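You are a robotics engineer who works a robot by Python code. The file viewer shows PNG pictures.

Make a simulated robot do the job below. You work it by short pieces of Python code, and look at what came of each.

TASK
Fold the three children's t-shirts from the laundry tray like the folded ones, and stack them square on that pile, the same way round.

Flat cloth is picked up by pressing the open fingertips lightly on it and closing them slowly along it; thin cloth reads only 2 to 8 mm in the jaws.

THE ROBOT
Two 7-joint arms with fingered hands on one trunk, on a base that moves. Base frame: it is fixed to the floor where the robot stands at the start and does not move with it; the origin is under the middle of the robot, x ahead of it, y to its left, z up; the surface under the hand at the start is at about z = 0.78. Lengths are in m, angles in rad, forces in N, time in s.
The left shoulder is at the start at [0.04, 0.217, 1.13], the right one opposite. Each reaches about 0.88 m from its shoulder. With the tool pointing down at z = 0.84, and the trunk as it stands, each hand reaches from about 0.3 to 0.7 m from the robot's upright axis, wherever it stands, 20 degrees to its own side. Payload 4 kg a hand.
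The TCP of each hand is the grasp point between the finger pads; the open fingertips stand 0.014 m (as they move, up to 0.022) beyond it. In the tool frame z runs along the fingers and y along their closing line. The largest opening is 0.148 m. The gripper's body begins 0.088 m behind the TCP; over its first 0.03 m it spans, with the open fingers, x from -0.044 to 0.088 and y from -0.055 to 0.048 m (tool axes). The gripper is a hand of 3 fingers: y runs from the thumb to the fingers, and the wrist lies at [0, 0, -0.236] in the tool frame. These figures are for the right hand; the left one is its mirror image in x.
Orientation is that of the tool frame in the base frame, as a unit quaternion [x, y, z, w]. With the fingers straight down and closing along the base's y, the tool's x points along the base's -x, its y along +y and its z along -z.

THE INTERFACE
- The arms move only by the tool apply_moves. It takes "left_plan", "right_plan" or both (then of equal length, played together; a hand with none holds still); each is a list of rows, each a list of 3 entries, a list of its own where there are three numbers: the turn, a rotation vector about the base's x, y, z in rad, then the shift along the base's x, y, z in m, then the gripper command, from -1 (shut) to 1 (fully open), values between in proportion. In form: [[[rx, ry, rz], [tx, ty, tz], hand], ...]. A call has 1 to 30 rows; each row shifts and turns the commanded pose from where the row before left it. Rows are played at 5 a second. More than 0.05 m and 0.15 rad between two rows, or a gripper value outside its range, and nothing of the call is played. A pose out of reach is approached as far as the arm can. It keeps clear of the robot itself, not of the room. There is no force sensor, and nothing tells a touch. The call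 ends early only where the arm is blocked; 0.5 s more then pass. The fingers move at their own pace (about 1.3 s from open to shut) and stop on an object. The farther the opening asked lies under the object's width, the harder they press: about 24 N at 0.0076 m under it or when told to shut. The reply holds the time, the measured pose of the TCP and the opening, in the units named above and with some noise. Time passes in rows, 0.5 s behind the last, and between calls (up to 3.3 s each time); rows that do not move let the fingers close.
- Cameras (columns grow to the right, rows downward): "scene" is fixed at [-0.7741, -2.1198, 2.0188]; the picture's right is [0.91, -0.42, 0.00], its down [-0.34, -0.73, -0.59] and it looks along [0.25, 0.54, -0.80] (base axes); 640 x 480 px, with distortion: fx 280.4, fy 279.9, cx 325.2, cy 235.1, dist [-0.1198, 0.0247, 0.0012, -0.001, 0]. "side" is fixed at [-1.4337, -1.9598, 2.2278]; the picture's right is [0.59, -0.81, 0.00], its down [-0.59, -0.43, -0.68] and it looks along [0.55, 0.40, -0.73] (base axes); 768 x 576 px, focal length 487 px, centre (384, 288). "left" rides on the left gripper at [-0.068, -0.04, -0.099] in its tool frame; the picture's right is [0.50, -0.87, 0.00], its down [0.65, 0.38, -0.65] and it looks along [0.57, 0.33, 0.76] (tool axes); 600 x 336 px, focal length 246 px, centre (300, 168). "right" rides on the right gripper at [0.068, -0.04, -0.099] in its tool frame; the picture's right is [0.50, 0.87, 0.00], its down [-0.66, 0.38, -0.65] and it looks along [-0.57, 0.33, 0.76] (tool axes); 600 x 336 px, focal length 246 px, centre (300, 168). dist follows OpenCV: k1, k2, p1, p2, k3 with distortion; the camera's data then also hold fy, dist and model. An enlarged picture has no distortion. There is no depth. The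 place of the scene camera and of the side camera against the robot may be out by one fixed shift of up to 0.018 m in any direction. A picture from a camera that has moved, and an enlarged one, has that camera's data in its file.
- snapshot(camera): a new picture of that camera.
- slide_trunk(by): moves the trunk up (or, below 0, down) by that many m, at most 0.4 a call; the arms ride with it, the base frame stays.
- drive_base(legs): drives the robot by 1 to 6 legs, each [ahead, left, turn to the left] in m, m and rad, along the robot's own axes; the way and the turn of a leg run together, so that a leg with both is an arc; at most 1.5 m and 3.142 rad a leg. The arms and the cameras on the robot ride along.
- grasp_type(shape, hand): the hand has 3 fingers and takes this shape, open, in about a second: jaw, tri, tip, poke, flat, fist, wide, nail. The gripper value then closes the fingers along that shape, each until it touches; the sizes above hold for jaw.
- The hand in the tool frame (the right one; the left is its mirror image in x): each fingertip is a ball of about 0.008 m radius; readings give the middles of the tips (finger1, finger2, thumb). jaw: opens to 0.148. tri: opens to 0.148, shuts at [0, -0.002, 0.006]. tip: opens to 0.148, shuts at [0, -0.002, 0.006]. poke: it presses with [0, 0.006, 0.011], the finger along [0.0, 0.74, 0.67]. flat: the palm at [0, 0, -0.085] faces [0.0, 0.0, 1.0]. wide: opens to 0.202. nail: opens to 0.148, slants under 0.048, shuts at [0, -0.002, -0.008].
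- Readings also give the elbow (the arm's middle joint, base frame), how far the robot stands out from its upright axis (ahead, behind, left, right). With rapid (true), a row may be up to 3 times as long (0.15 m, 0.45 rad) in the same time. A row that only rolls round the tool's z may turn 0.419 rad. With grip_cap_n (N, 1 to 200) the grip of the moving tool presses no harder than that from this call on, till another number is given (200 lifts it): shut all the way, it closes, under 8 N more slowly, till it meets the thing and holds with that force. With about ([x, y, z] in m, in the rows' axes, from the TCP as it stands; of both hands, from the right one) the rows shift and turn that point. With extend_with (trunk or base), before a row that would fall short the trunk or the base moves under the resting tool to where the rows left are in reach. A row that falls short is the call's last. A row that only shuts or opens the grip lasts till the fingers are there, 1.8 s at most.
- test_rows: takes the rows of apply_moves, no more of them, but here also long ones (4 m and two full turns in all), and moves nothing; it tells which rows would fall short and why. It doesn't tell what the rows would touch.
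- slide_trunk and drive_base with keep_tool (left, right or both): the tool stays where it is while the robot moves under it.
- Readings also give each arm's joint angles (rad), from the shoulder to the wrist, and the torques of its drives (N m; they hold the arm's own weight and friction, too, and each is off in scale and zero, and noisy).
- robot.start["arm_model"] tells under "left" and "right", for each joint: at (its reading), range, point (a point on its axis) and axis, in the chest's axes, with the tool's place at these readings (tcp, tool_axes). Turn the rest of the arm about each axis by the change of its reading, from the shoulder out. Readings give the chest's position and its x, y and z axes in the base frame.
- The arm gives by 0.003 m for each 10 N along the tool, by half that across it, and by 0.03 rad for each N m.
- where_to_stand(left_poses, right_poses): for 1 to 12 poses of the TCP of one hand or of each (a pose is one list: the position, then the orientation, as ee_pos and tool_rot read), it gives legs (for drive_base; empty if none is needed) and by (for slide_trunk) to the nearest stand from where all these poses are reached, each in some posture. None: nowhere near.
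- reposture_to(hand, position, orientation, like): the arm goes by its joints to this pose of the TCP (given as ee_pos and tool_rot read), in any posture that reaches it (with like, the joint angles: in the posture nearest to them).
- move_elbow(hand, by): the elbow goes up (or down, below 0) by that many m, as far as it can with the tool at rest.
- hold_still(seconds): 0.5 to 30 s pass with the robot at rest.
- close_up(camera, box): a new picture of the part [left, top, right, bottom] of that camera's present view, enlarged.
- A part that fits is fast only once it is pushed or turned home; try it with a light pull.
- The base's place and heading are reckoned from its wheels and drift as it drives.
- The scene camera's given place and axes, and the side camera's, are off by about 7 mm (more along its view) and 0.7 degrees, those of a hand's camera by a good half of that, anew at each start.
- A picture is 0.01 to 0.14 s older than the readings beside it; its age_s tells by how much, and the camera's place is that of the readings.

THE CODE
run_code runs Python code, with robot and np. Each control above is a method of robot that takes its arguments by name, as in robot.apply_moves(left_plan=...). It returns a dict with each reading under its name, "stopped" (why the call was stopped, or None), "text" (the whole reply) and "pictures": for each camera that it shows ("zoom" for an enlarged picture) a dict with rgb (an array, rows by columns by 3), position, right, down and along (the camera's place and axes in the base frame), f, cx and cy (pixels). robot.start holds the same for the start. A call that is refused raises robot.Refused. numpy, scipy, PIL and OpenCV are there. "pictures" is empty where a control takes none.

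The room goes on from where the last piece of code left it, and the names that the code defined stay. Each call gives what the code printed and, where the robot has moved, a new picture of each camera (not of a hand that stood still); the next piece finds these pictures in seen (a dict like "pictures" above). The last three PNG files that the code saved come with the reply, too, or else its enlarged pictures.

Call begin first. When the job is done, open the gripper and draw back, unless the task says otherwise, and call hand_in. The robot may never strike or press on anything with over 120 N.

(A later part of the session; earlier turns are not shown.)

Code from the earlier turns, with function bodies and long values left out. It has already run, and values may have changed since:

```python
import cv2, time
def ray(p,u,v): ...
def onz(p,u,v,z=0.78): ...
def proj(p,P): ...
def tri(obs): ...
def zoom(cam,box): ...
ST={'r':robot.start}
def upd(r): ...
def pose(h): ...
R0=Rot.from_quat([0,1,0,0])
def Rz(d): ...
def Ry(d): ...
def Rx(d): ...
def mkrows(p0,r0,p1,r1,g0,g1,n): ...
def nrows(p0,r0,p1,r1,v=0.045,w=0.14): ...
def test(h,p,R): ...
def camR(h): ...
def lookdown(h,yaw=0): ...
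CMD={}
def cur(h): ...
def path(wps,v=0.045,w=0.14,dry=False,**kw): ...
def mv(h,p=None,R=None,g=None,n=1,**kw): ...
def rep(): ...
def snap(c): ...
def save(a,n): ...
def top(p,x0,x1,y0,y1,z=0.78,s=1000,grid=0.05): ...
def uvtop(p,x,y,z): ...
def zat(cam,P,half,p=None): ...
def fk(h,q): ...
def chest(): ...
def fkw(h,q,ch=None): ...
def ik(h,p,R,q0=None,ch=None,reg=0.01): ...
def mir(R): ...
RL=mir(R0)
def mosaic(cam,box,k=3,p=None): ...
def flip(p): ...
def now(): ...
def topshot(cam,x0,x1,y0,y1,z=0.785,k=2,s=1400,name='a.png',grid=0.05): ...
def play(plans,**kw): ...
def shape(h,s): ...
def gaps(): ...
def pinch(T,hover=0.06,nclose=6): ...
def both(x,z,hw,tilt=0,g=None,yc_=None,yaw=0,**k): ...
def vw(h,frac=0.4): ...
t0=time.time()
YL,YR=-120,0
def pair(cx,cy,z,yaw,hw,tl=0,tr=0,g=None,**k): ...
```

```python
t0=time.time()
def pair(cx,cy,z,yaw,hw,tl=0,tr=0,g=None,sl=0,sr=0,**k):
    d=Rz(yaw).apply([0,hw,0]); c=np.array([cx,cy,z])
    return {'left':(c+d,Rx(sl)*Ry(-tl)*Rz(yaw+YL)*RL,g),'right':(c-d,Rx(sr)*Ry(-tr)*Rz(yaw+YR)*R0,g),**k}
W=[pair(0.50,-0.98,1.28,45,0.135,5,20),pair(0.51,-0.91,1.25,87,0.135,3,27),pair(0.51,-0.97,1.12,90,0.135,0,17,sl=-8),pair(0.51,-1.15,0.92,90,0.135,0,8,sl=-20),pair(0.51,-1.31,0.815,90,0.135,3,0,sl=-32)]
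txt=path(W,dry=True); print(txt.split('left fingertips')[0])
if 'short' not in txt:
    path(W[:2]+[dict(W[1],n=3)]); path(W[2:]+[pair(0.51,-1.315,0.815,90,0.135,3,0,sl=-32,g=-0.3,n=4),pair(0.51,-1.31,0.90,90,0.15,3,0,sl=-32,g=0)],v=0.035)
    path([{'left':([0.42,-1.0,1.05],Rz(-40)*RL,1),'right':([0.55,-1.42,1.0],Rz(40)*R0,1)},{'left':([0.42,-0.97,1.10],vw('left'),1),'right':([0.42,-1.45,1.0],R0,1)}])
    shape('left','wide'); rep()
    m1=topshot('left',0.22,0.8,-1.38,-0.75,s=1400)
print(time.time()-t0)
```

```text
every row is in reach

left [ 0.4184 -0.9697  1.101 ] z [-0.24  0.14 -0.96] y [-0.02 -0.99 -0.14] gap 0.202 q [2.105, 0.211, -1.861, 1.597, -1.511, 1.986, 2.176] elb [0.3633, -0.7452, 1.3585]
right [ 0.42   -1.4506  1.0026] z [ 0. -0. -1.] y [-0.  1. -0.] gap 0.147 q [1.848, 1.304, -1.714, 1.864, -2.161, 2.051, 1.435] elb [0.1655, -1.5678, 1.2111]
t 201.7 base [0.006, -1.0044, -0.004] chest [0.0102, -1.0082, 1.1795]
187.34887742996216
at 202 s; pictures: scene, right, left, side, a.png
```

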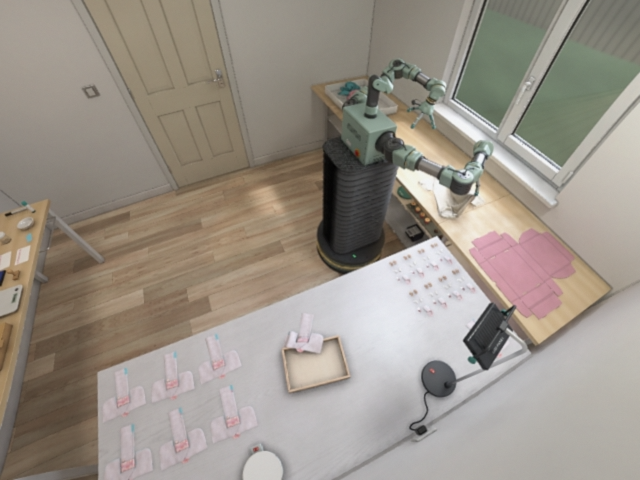

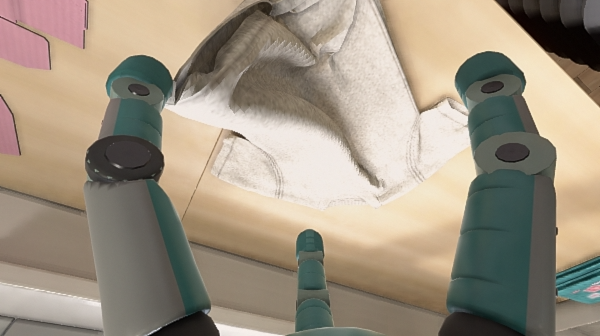

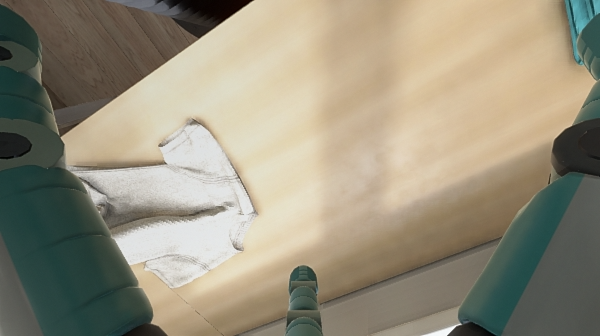

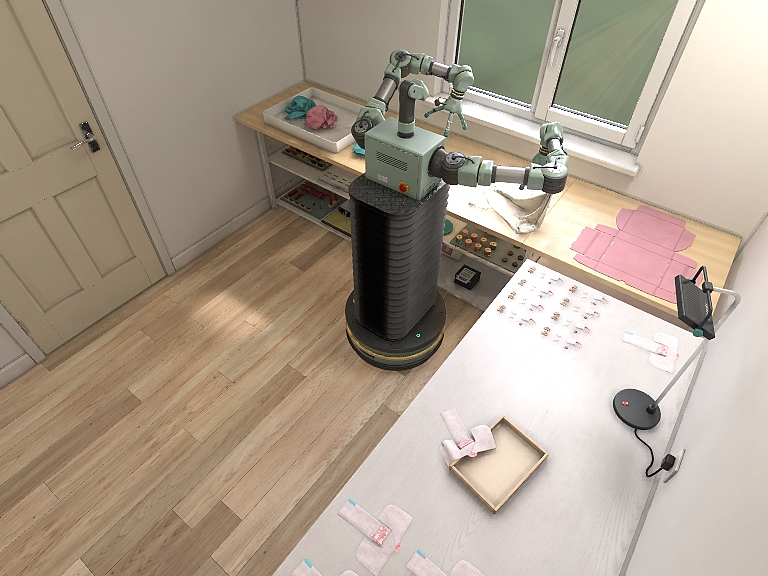

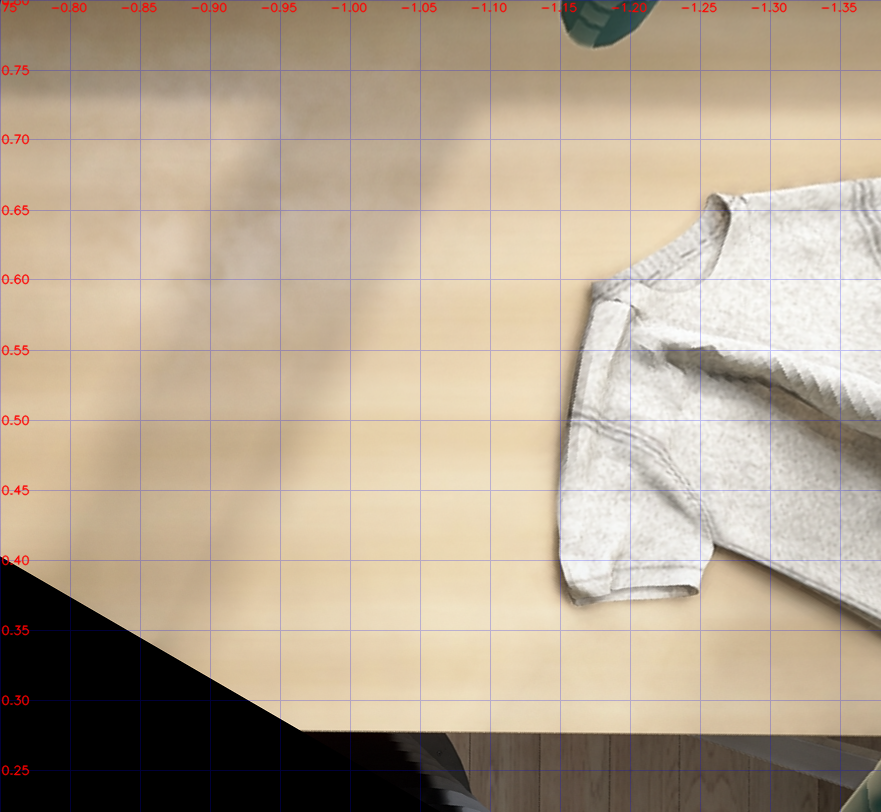

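```python
save(zoom('side',[480,130,610,240]),'a.png'); save(zoom('scene',[410,140,520,230]),'b.png'); save(zoom('right',[60,20,280,143]),'c.png')
print(ST['r']['right_fingertips'])
```

```text
[[0.071, 0.0413, 0.0059], [-0.0715, 0.0411, 0.0058], [-0.0004, -0.0823, 0.0058]]
at 202 s; pictures: a.png, b.png, c.png
```

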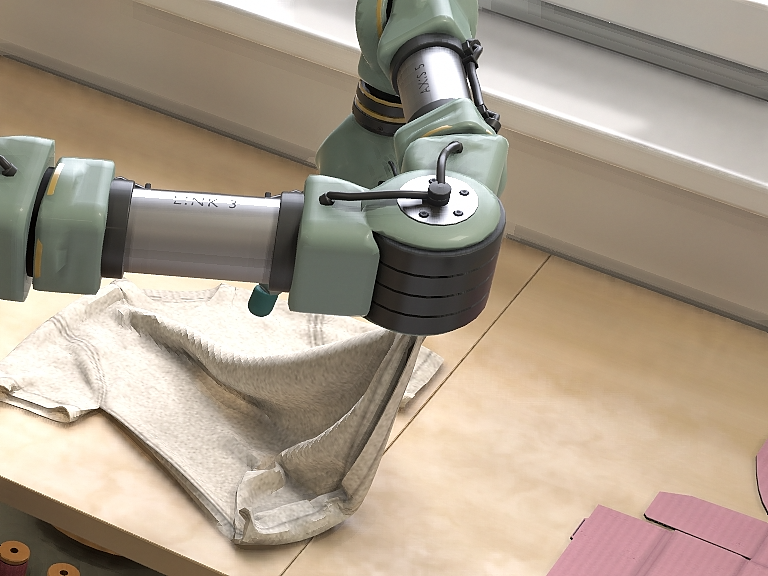

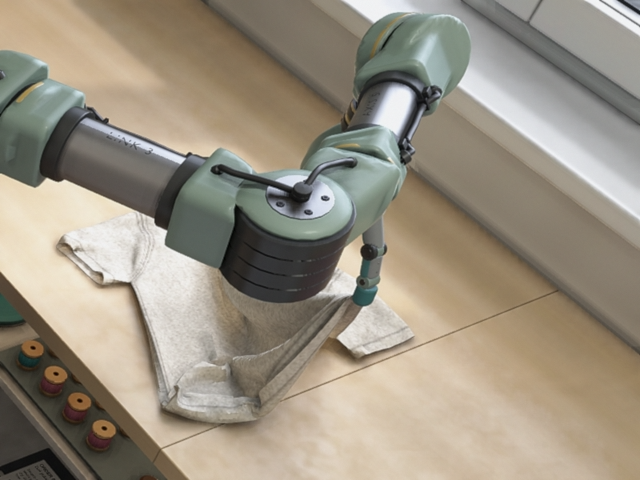

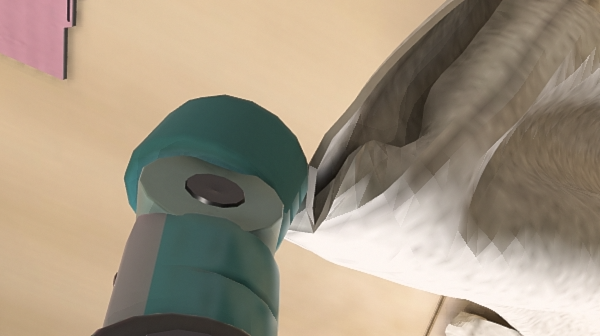

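```python
t0=time.time()
mv('right',[0.52,-1.44,0.90],Rz(30)*R0)
shape('right','wide'); 
save(zoom('scene',[420,150,530,240]),'b.png'); save(zoom('right',[0,0,280,157]),'c.png'); print(ST['r']['right_fingertips'],time.time()-t0)
```

```text
[[0.0953, 0.0545, -0.0121], [-0.0944, 0.0554, -0.0127], [-0.0002, -0.1101, -0.0128]] 26.619638681411743
at 205 s; pictures: scene, right, side, b.png, c.png
```

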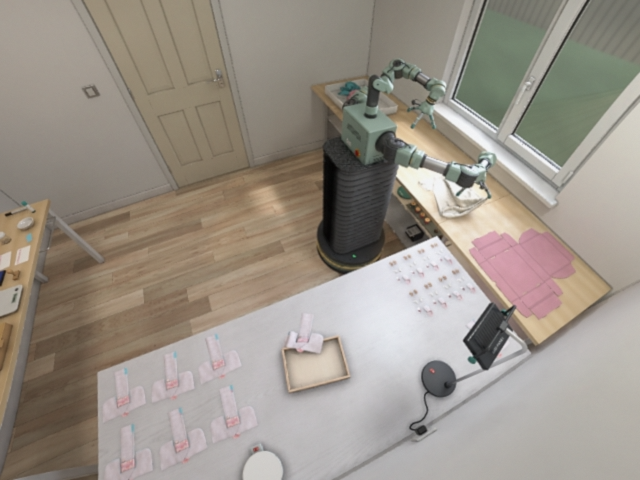

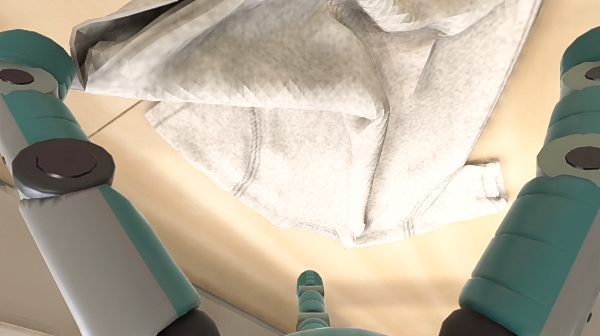

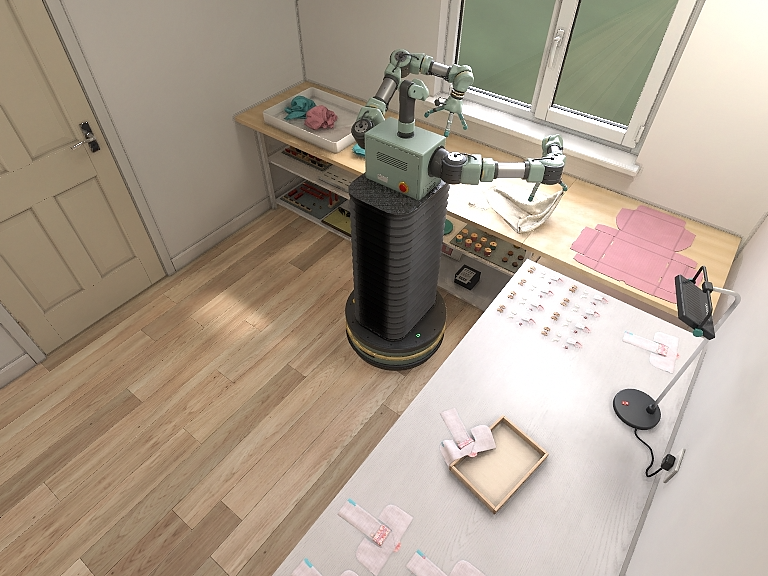

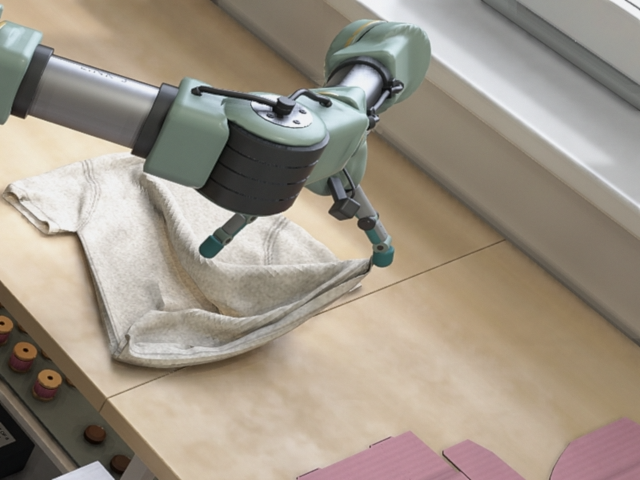

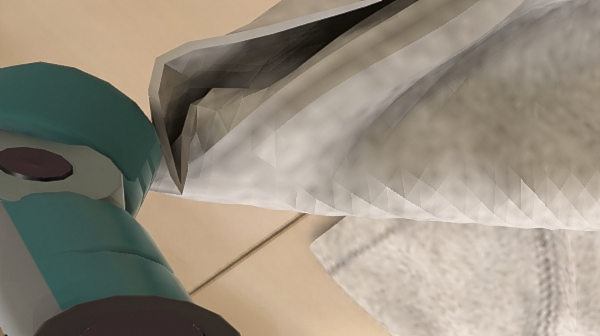

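```python
t0=time.time()
Z=[[0,0,0],[0,0,0],1]
rows=[[[0,0,0],[-0.01,0.06,-0.03],1],[[0,0,0],[0,-0.02,0.13],1],Z,[[0,0,0],[0.01,0.03,-0.10],1],Z]
upd(robot.apply_moves(right_plan=rows,rapid=True)); CMD.clear(); rep()
save(zoom('scene',[420,150,530,240]),'b.png'); print(time.time()-t0)
```

```text
left [ 0.4174 -0.9689  1.1019] z [-0.24  0.14 -0.96] y [-0.02 -0.99 -0.14] gap 0.2015 q [2.107, 0.209, -1.859, 1.597, -1.511, 1.986, 2.178] elb [0.3657, -0.7426, 1.36]
right [ 0.5198 -1.3721  0.9001] z [ 0. -0. -1.] y [-0.5   0.87 -0.  ] gap 0.2022 q [1.566, 0.967, -1.693, 1.606, -2.117, 1.731, 1.152] elb [0.2733, -1.509, 1.1779]
t 206.9 base [0.0059, -1.0044, -0.004] chest [0.0107, -1.0097, 1.1801]
15.991787910461426
at 207 s; pictures: scene, right, side, b.png
```

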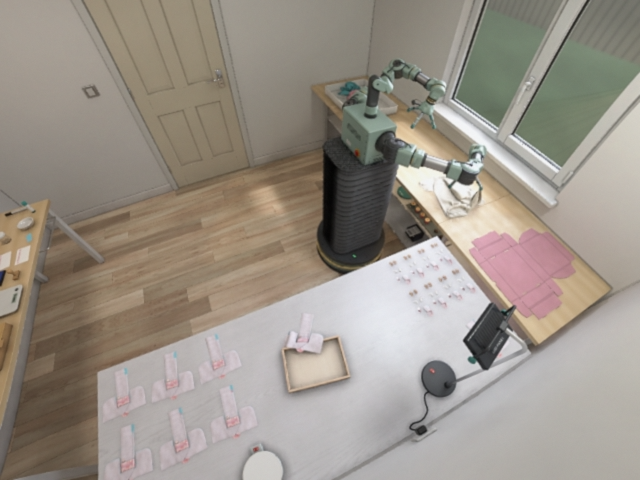

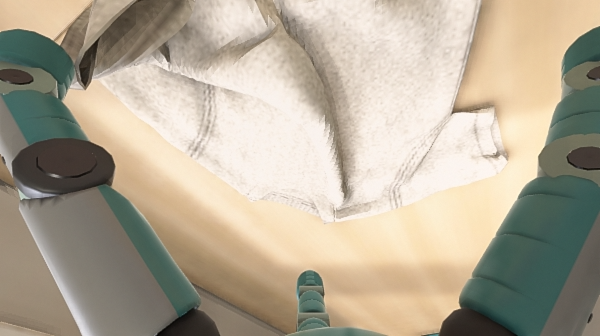

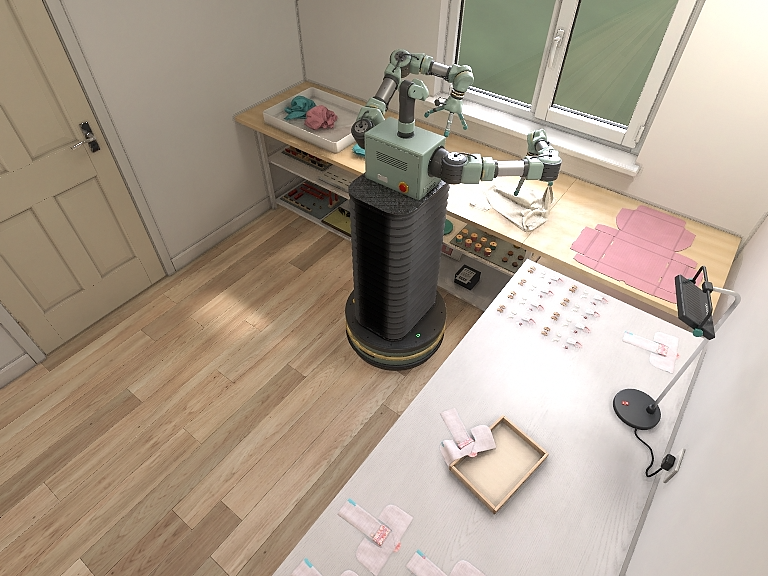

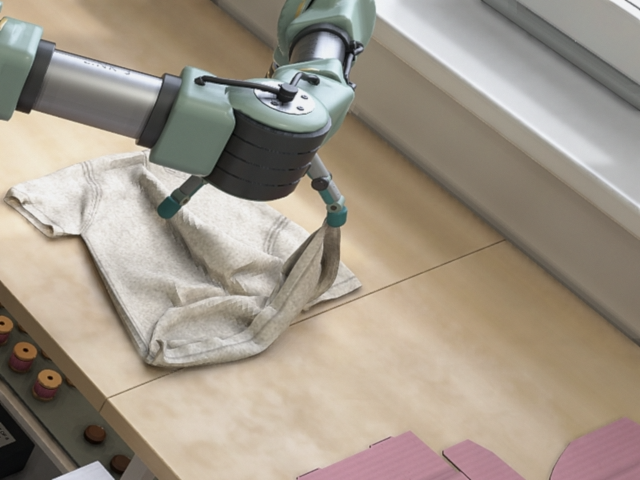

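```python
t0=time.time()
shape('left','jaw')
mv('right',[0.54,-1.42,0.90],Rz(20)*R0)
pinch({'left':([0.497,-1.176,0.7955],Rz(-60)*RL,-0.45)})
path([{'left':([0.47,-1.13,0.83],None,None),'right':([0.57,-1.38,0.88],None,None),'v':0.03},{'left':([0.38,-0.92,0.83],None,None),'right':([0.60,-1.22,0.88],Rz(25)*R0,None),'v':0.035}])
rep()
save(zoom('scene',[390,130,510,220]),'b.png'); print(time.time()-t0)
```

```text
pinch {'left': ([0.498, -1.1757, 0.795], 0.0126)}
left [ 0.3806 -0.919   0.8299] z [-0.  0. -1.] y [-0.86 -0.5   0.  ] gap 0.0125 q [1.665, 0.389, -2.136, 2.122, -2.142, 1.269, 1.946] elb [0.3959, -0.679, 1.2039]
right [ 0.6007 -1.2184  0.8792] z [-0.01 -0.   -1.  ] y [-0.42  0.91  0.  ] gap 0.2022 q [1.492, 0.524, -1.656, 1.269, -2.128, 1.721, 1.351] elb [0.3708, -1.381, 1.162]
t 217.9 base [0.006, -1.0044, -0.004] chest [0.0114, -1.0069, 1.1868]
88.47608160972595
at 218 s; pictures: scene, right, left, side, b.png
```

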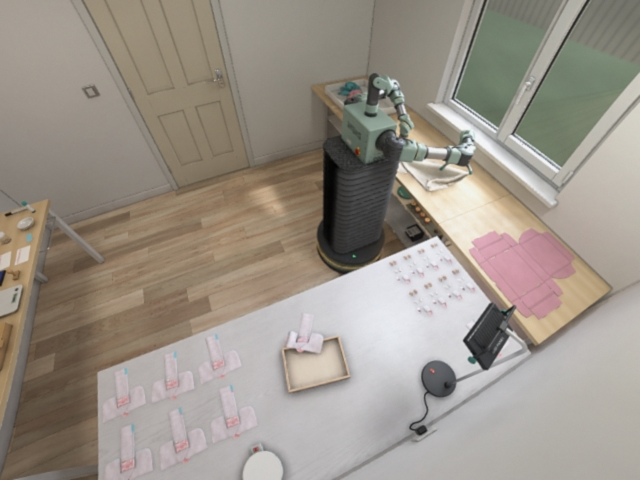

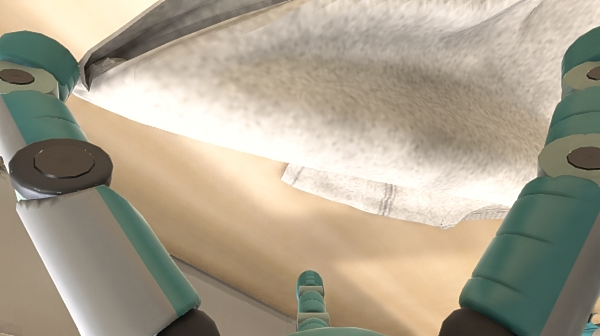

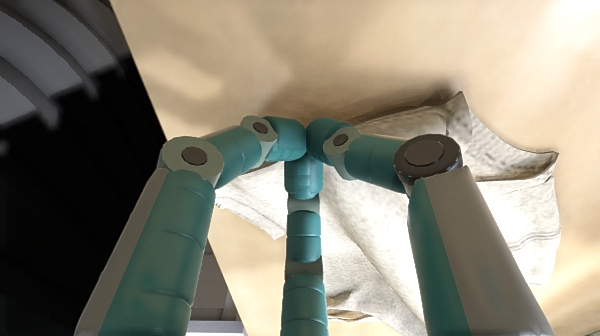

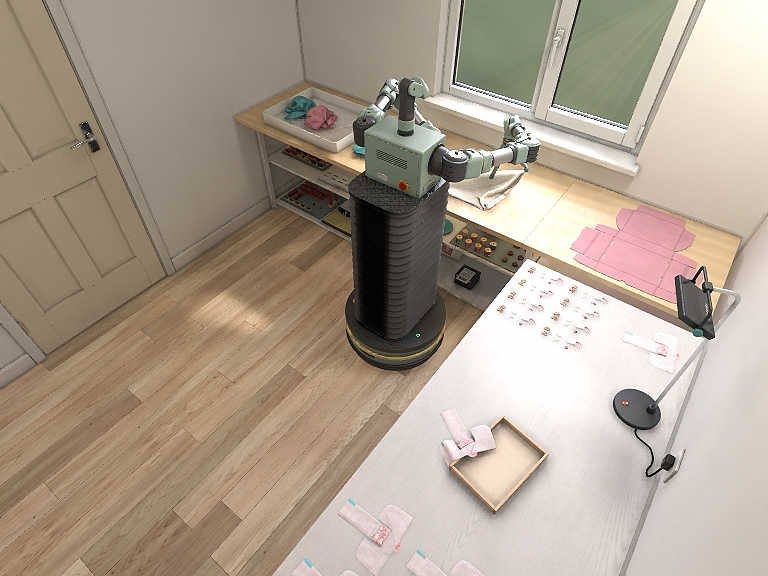

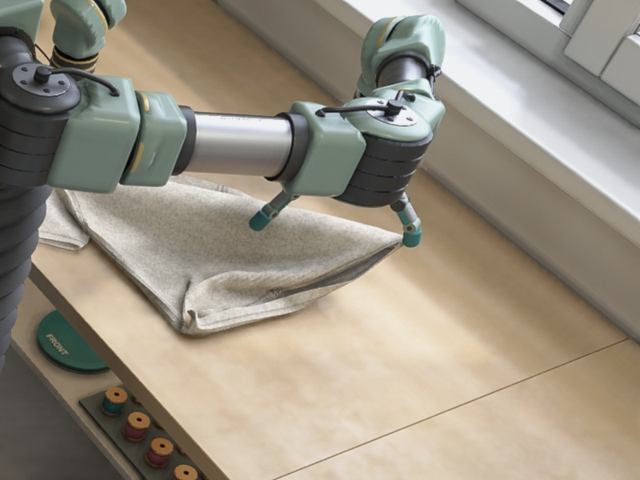

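```python
t0=time.time()
path([{'left':([0.37,-0.875,0.82],None,None),'right':([0.605,-1.225,0.89],None,None),'v':0.012}])
print(gaps())
save(zoom('scene',[390,130,510,220]),'b.png'); print(time.time()-t0)
```

```text
(0.0125, 0.2007)
15.982309579849243
at 220 s; pictures: scene, right, left, side, b.png
```

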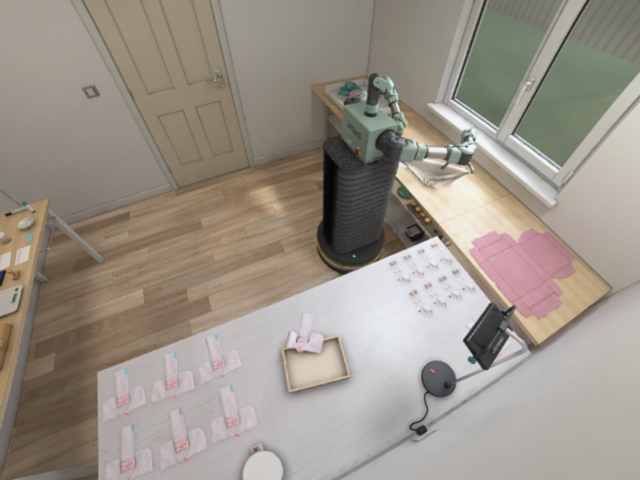

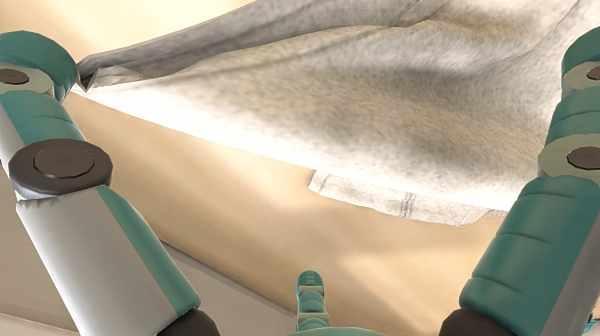

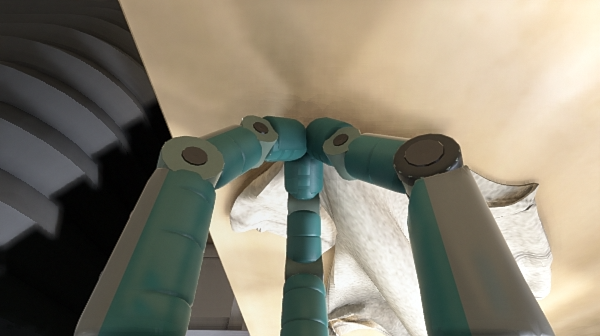

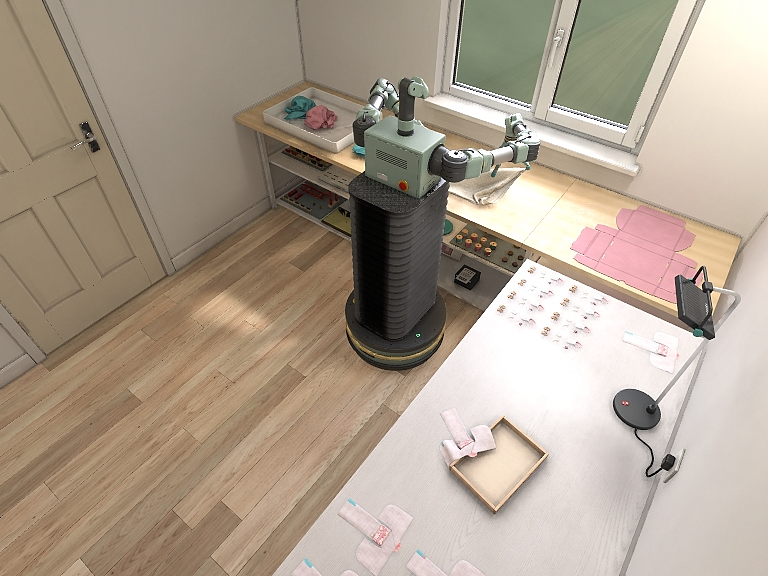

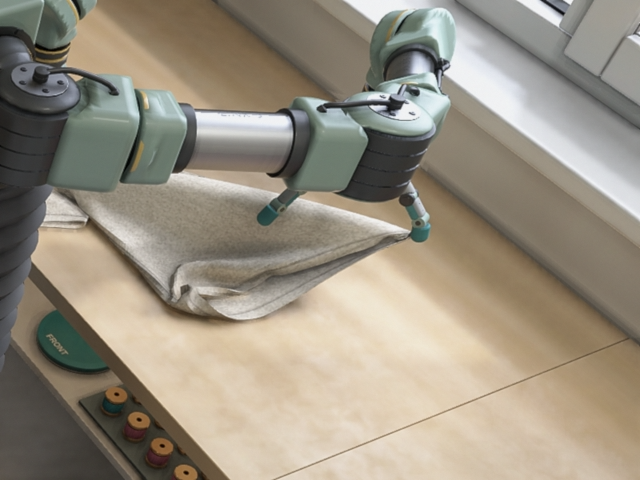

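```python
t0=time.time()
p,R=cur('right'); th=np.array([0,-0.110,-0.013]); T=p+R.apply(th); print(T)
W=[]
for yaw in (50,75,100,125):
    R=Rz(yaw)*R0; W.append({'right':(T-R.apply(th),R,None)})
path(W)
print(gaps(),ST['r']['right_fingertips'])
save(zoom('scene',[420,140,510,208]),'b.png'); print(time.time()-t0)
```

```text
[ 0.6515 -1.3247  0.903 ]
(0.0125, 0.2007) [[0.0956, 0.0555, -0.0119], [-0.0955, 0.0554, -0.0125], [-0.0001, -0.1085, -0.0129]]
45.28193759918213
at 224 s; pictures: scene, right, side, b.png
```

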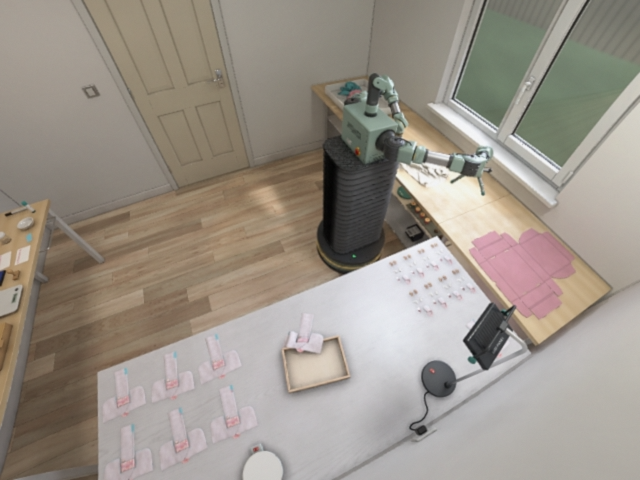

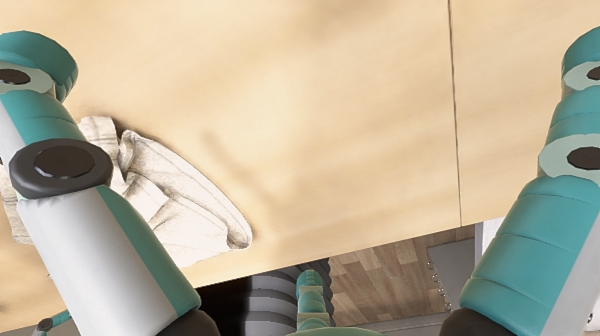

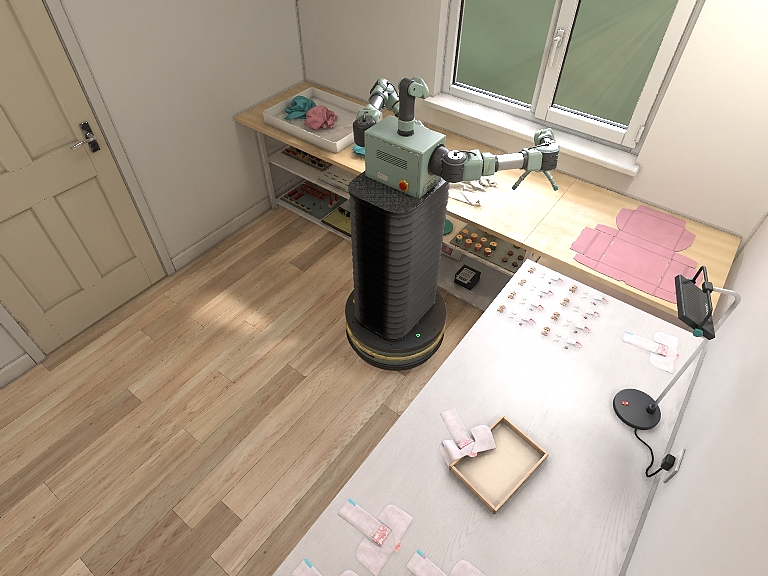

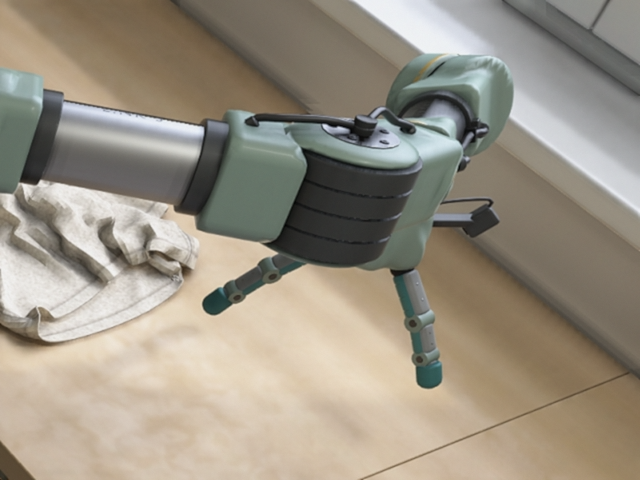

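```python
t0=time.time()
path([{'left':([0.37,-0.875,0.805],None,None),'right':([0.50,-1.3,1.0],Rz(70)*R0,None)},{'left':(None,None,-0.2),'right':([0.47,-1.2,1.05],Rz(30)*R0,None),'n':4},{'left':([0.37,-0.875,0.88],None,0),'right':([0.43,-1.12,1.09],vw('right'),None),'n':4}])
rep()
m1=topshot('right',0.22,0.78,-1.3,-0.72,s=1400); print(time.time()-t0)
```

```text
left [ 0.3706 -0.875   0.8801] z [-0.01  0.   -1.  ] y [-0.86 -0.5   0.  ] gap 0.0743 q [1.78, 0.545, -2.112, 2.26, -2.082, 1.33, 1.859] elb [0.3737, -0.6235, 1.2398]
right [ 0.4298 -1.119   1.091 ] z [-0.25 -0.14 -0.96] y [-0.02  0.99 -0.14] gap 0.2007 q [1.866, 0.41, -1.573, 1.686, -1.967, 2.36, 2.005] elb [0.3786, -1.3439, 1.2919]
t 228.8 base [0.006, -1.0044, -0.004] chest [0.0112, -1.005, 1.1869]
36.62209439277649
at 229 s; pictures: scene, right, left, side, a.png
```

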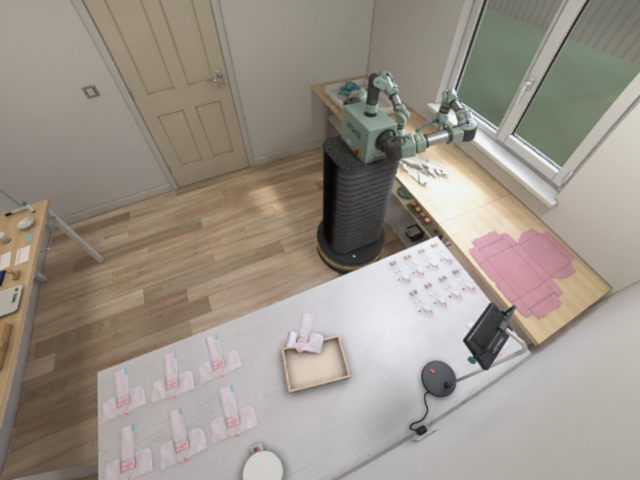

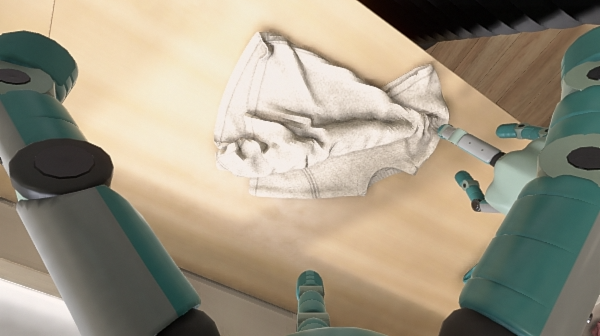

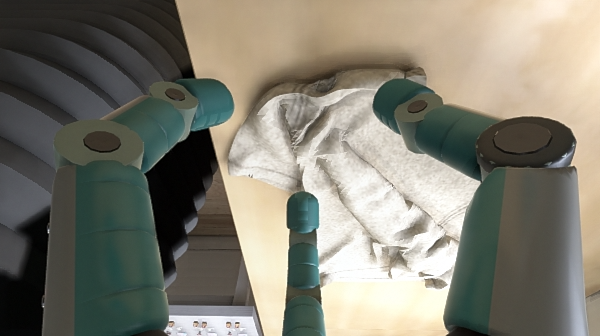

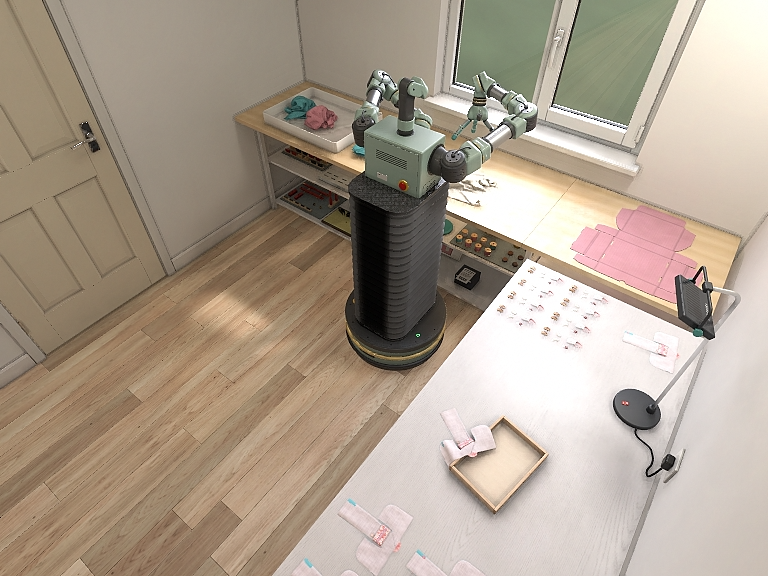

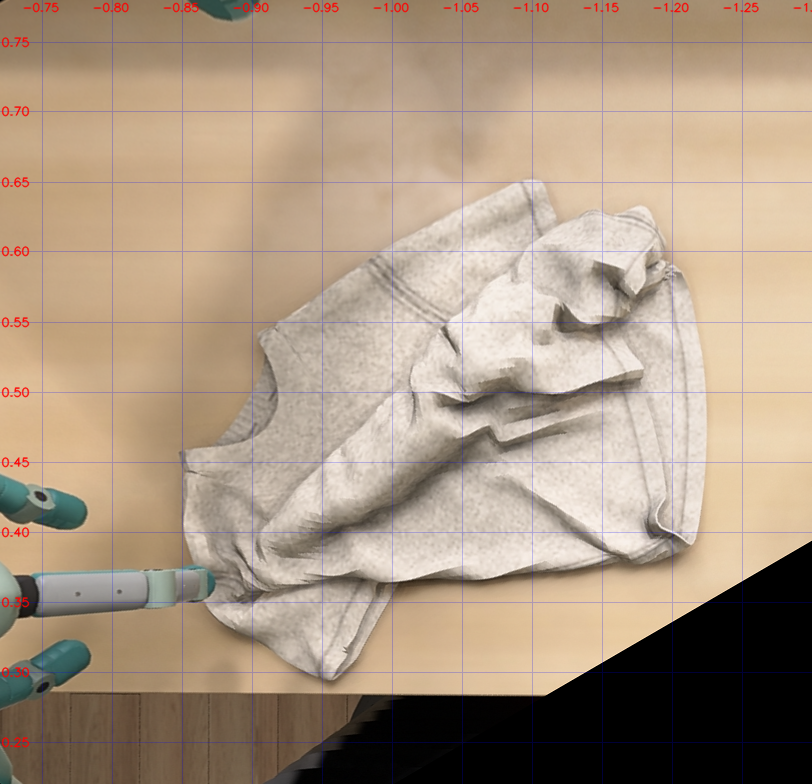

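```python
t0=time.time()
upd(robot.apply_moves(left_plan=[[[0,0,0],[0,0,0.03],0]],right_plan=[[[0,0,0],[0,0,0],1]],grip_cap_n=10)); CMD.clear()
path([{'left':([0.50,-0.88,0.92],Rz(-150)*RL,-0.45),'right':([0.40,-1.2,1.05],R0,None)}])
shape('right','jaw')
pinch({'left':([0.580,-0.994,0.7955],Rz(-179)*RL,-0.45)})
path([{'left':([0.60,-0.95,0.83],Rz(-168)*RL,None),'v':0.03},{'left':([0.615,-0.83,0.83],Rz(-140)*RL,None),'right':([0.36,-1.03,0.96],Rz(30)*R0,1),'v':0.03}])
rep()
m1=topshot('right',0.25,0.68,-1.1,-0.72,s=1800); print(time.time()-t0)
```

```text
pinch {'left': ([0.5802, -0.995, 0.7955], 0.0122)}
left [ 0.6152 -0.8316  0.8284] z [-0.01  0.   -1.  ] y [-0.64  0.77  0.01] gap 0.0123 q [1.623, 0.342, -2.155, 1.121, -1.607, 1.288, -0.545] elb [0.4011, -0.6906, 1.1876]
right [ 0.3611 -1.0307  0.9574] z [ 0. -0. -1.] y [-0.5   0.87 -0.  ] gap 0.148 q [1.552, 0.3, -1.517, 2.157, -2.222, 1.986, 2.244] elb [0.4026, -1.3034, 1.183]
t 242.1 base [0.006, -1.0044, -0.004] chest [0.0112, -1.0058, 1.1863]
107.31045866012573
at 243 s; pictures: scene, right, left, side, a.png
```

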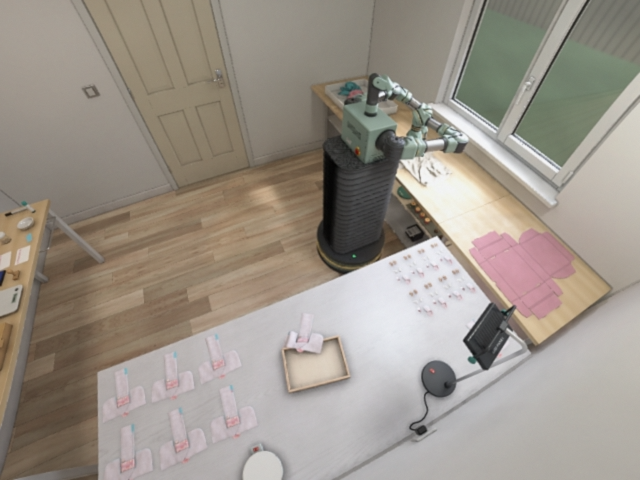

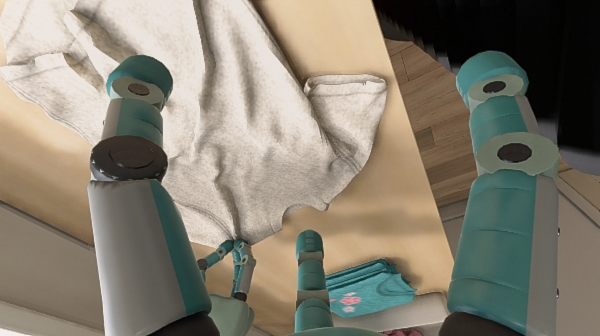

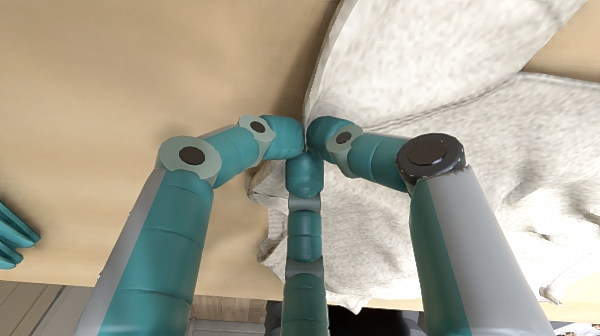

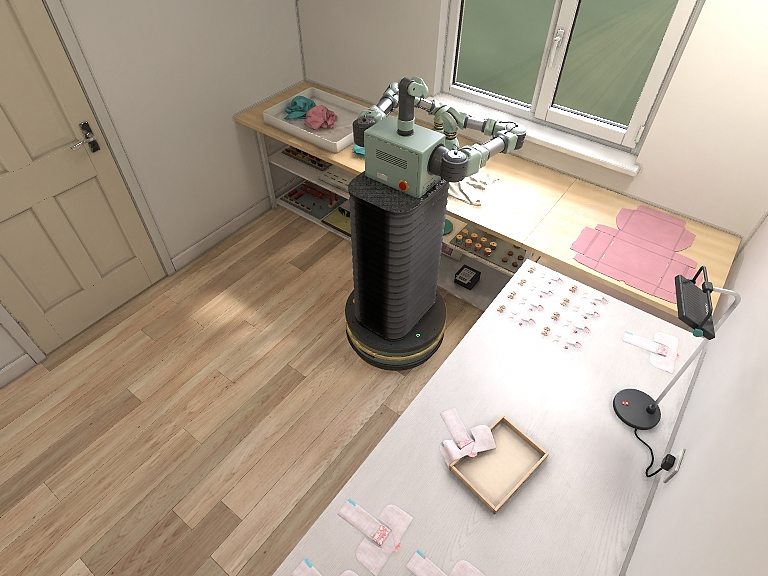

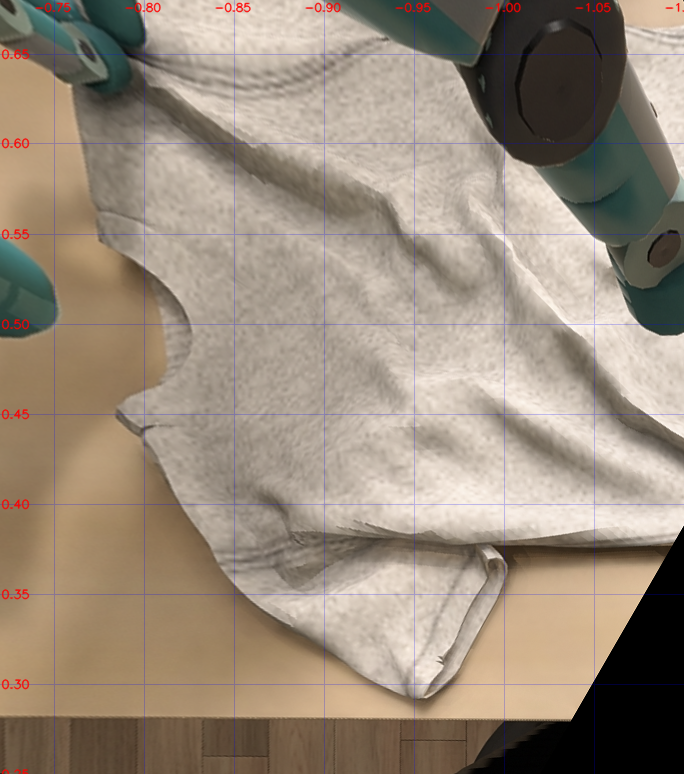

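```python
t0=time.time()
txt=path([{'right':([0.372,-0.862,0.86],Rz(90)*R0,-0.45)},{'right':([0.372,-0.862,0.796],None,None)}],dry=True); print(txt)
if 'short' not in txt:
    pinch({'right':([0.372,-0.861,0.7955],Rz(90)*R0,-0.45)})
    YL,YR=-140+83,90+83
    path([pair(0.49,-0.88,0.93,-70,0.123,v=0.035),pair(0.47,-0.96,1.10,-35,0.125),pair(0.45,-1.01,1.27,0,0.127,10,10)])
    rep()
    save(zoom('side',[400,60,540,180]),'a.png'); save(zoom('scene',[380,70,520,175]),'b.png')
print(time.time()-t0)
```

```text
every row is in reach
right fingertips at the last pose, as now bent (base frame): [[0.331, -0.932, 0.788], [0.331, -0.79, 0.789], [0.454, -0.861, 0.789]]
pinch {'right': ([0.3722, -0.8593, 0.7957], 0.0157)}
left [ 0.4487 -0.8857  1.2714] z [ 0.17 -0.01 -0.99] y [-0.83 -0.54 -0.14] gap 0.011 q [2.576, 0.442, -1.993, 1.618, -1.436, 1.874, 0.988] elb [0.2414, -0.6595, 1.4615]
right [ 0.4501 -1.1365  1.2669] z [ 0.17  0.01 -0.99] y [-0.12 -0.99 -0.03] gap 0.0128 q [2.407, 0.494, -1.738, 1.618, -1.698, 2.094, -1.054] elb [0.2708, -1.3727, 1.4262]
t 252.1 base [0.0059, -1.0044, -0.004] chest [0.0097, -1.0064, 1.1798]
127.77140498161316
at 254 s; pictures: scene, right, left, side, a.png, b.png
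```

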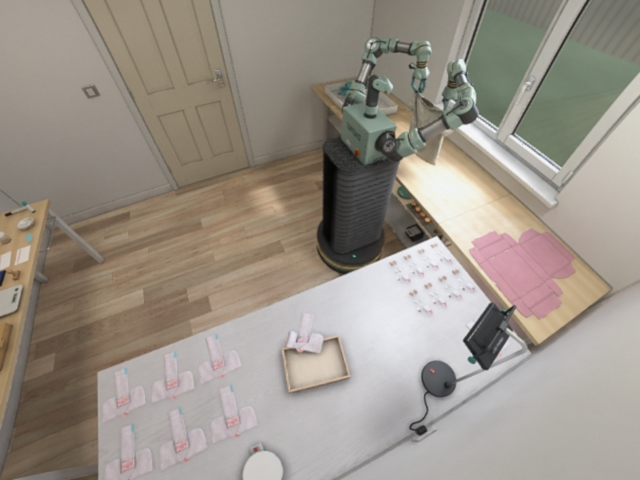

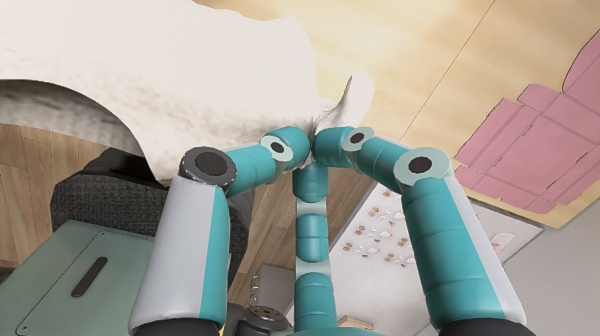

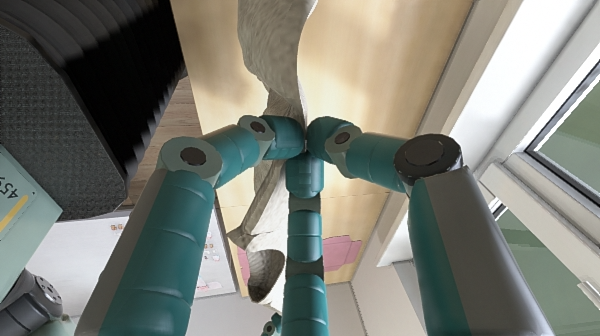

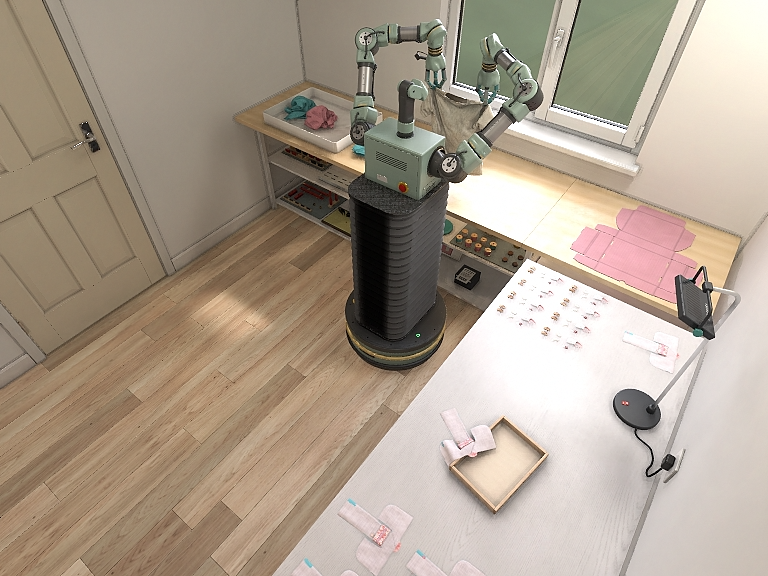

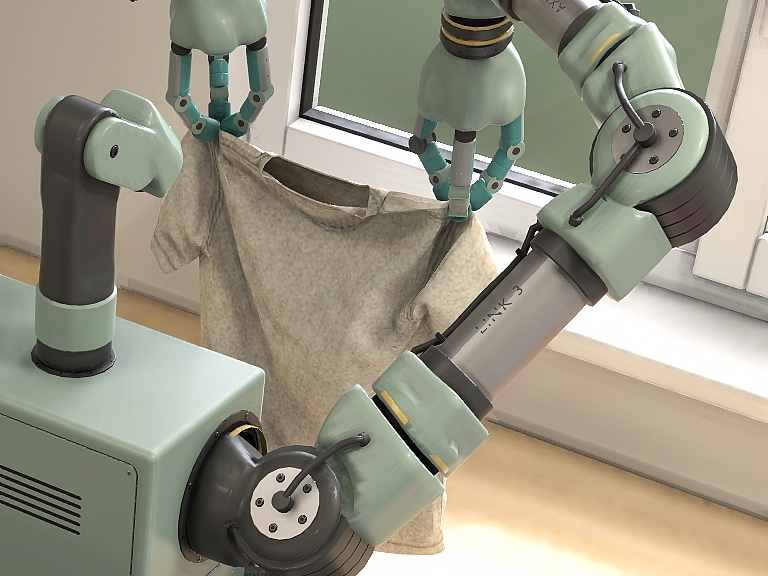

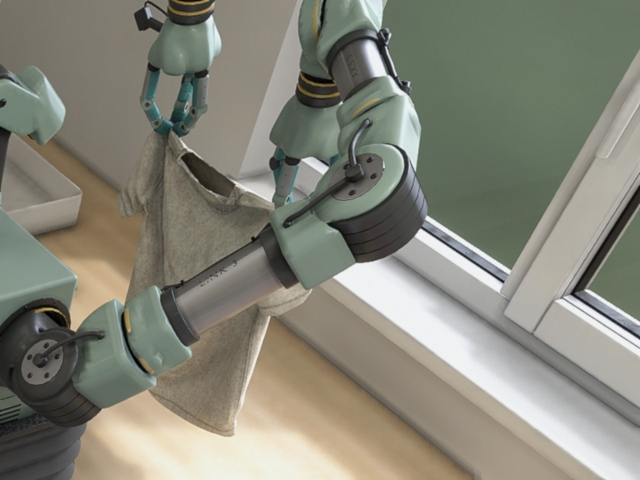

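```python
t0=time.time()
hw=0.131
W=[pair(0.30,-1.01,1.23,0,hw,0,0,v=0.03),pair(0.29,-1.01,1.17,0,hw,0,0,n=3),pair(0.36,-1.01,1.07,0,hw,0,0),pair(0.52,-1.01,0.92,0,hw,5,5),pair(0.64,-1.01,0.83,0,hw,12,12),pair(0.69,-1.01,0.806,0,hw,14,14)]
txt=path(W,dry=True); print(txt.split('left fingertips')[0])
if 'short' not in txt:
    path(W+[pair(0.69,-1.01,0.806,0,hw,14,14,g=-0.45,n=4),pair(0.69,-1.01,0.806,0,hw,14,14,n=1),pair(0.685,-1.01,0.86,0,hw,14,14,v=0.02)],v=0.035)
    rep()
    save(zoom('scene',[400,120,520,210]),'b.png')
print(time.time()-t0)
```

```text
every row is in reach

left [ 0.6847 -0.8808  0.8625] z [ 0.24 -0.   -0.97] y [-0.82 -0.54 -0.2 ] gap 0.0413 q [1.672, 0.227, -2.164, 1.047, -1.672, 1.121, 1.073] elb [0.408, -0.7331, 1.1972]
right [ 0.6864 -1.1399  0.8583] z [ 0.24  0.   -0.97] y [-0.12 -0.99 -0.03] gap 0.0401 q [1.555, 0.278, -1.887, 1.03, -1.96, 1.304, -1.019] elb [0.4033, -1.298, 1.1654]
t 265.1 base [0.006, -1.0044, -0.004] chest [0.0121, -1.005, 1.1771]
108.85990595817566
at 265 s; pictures: scene, right, left, side, b.png
```

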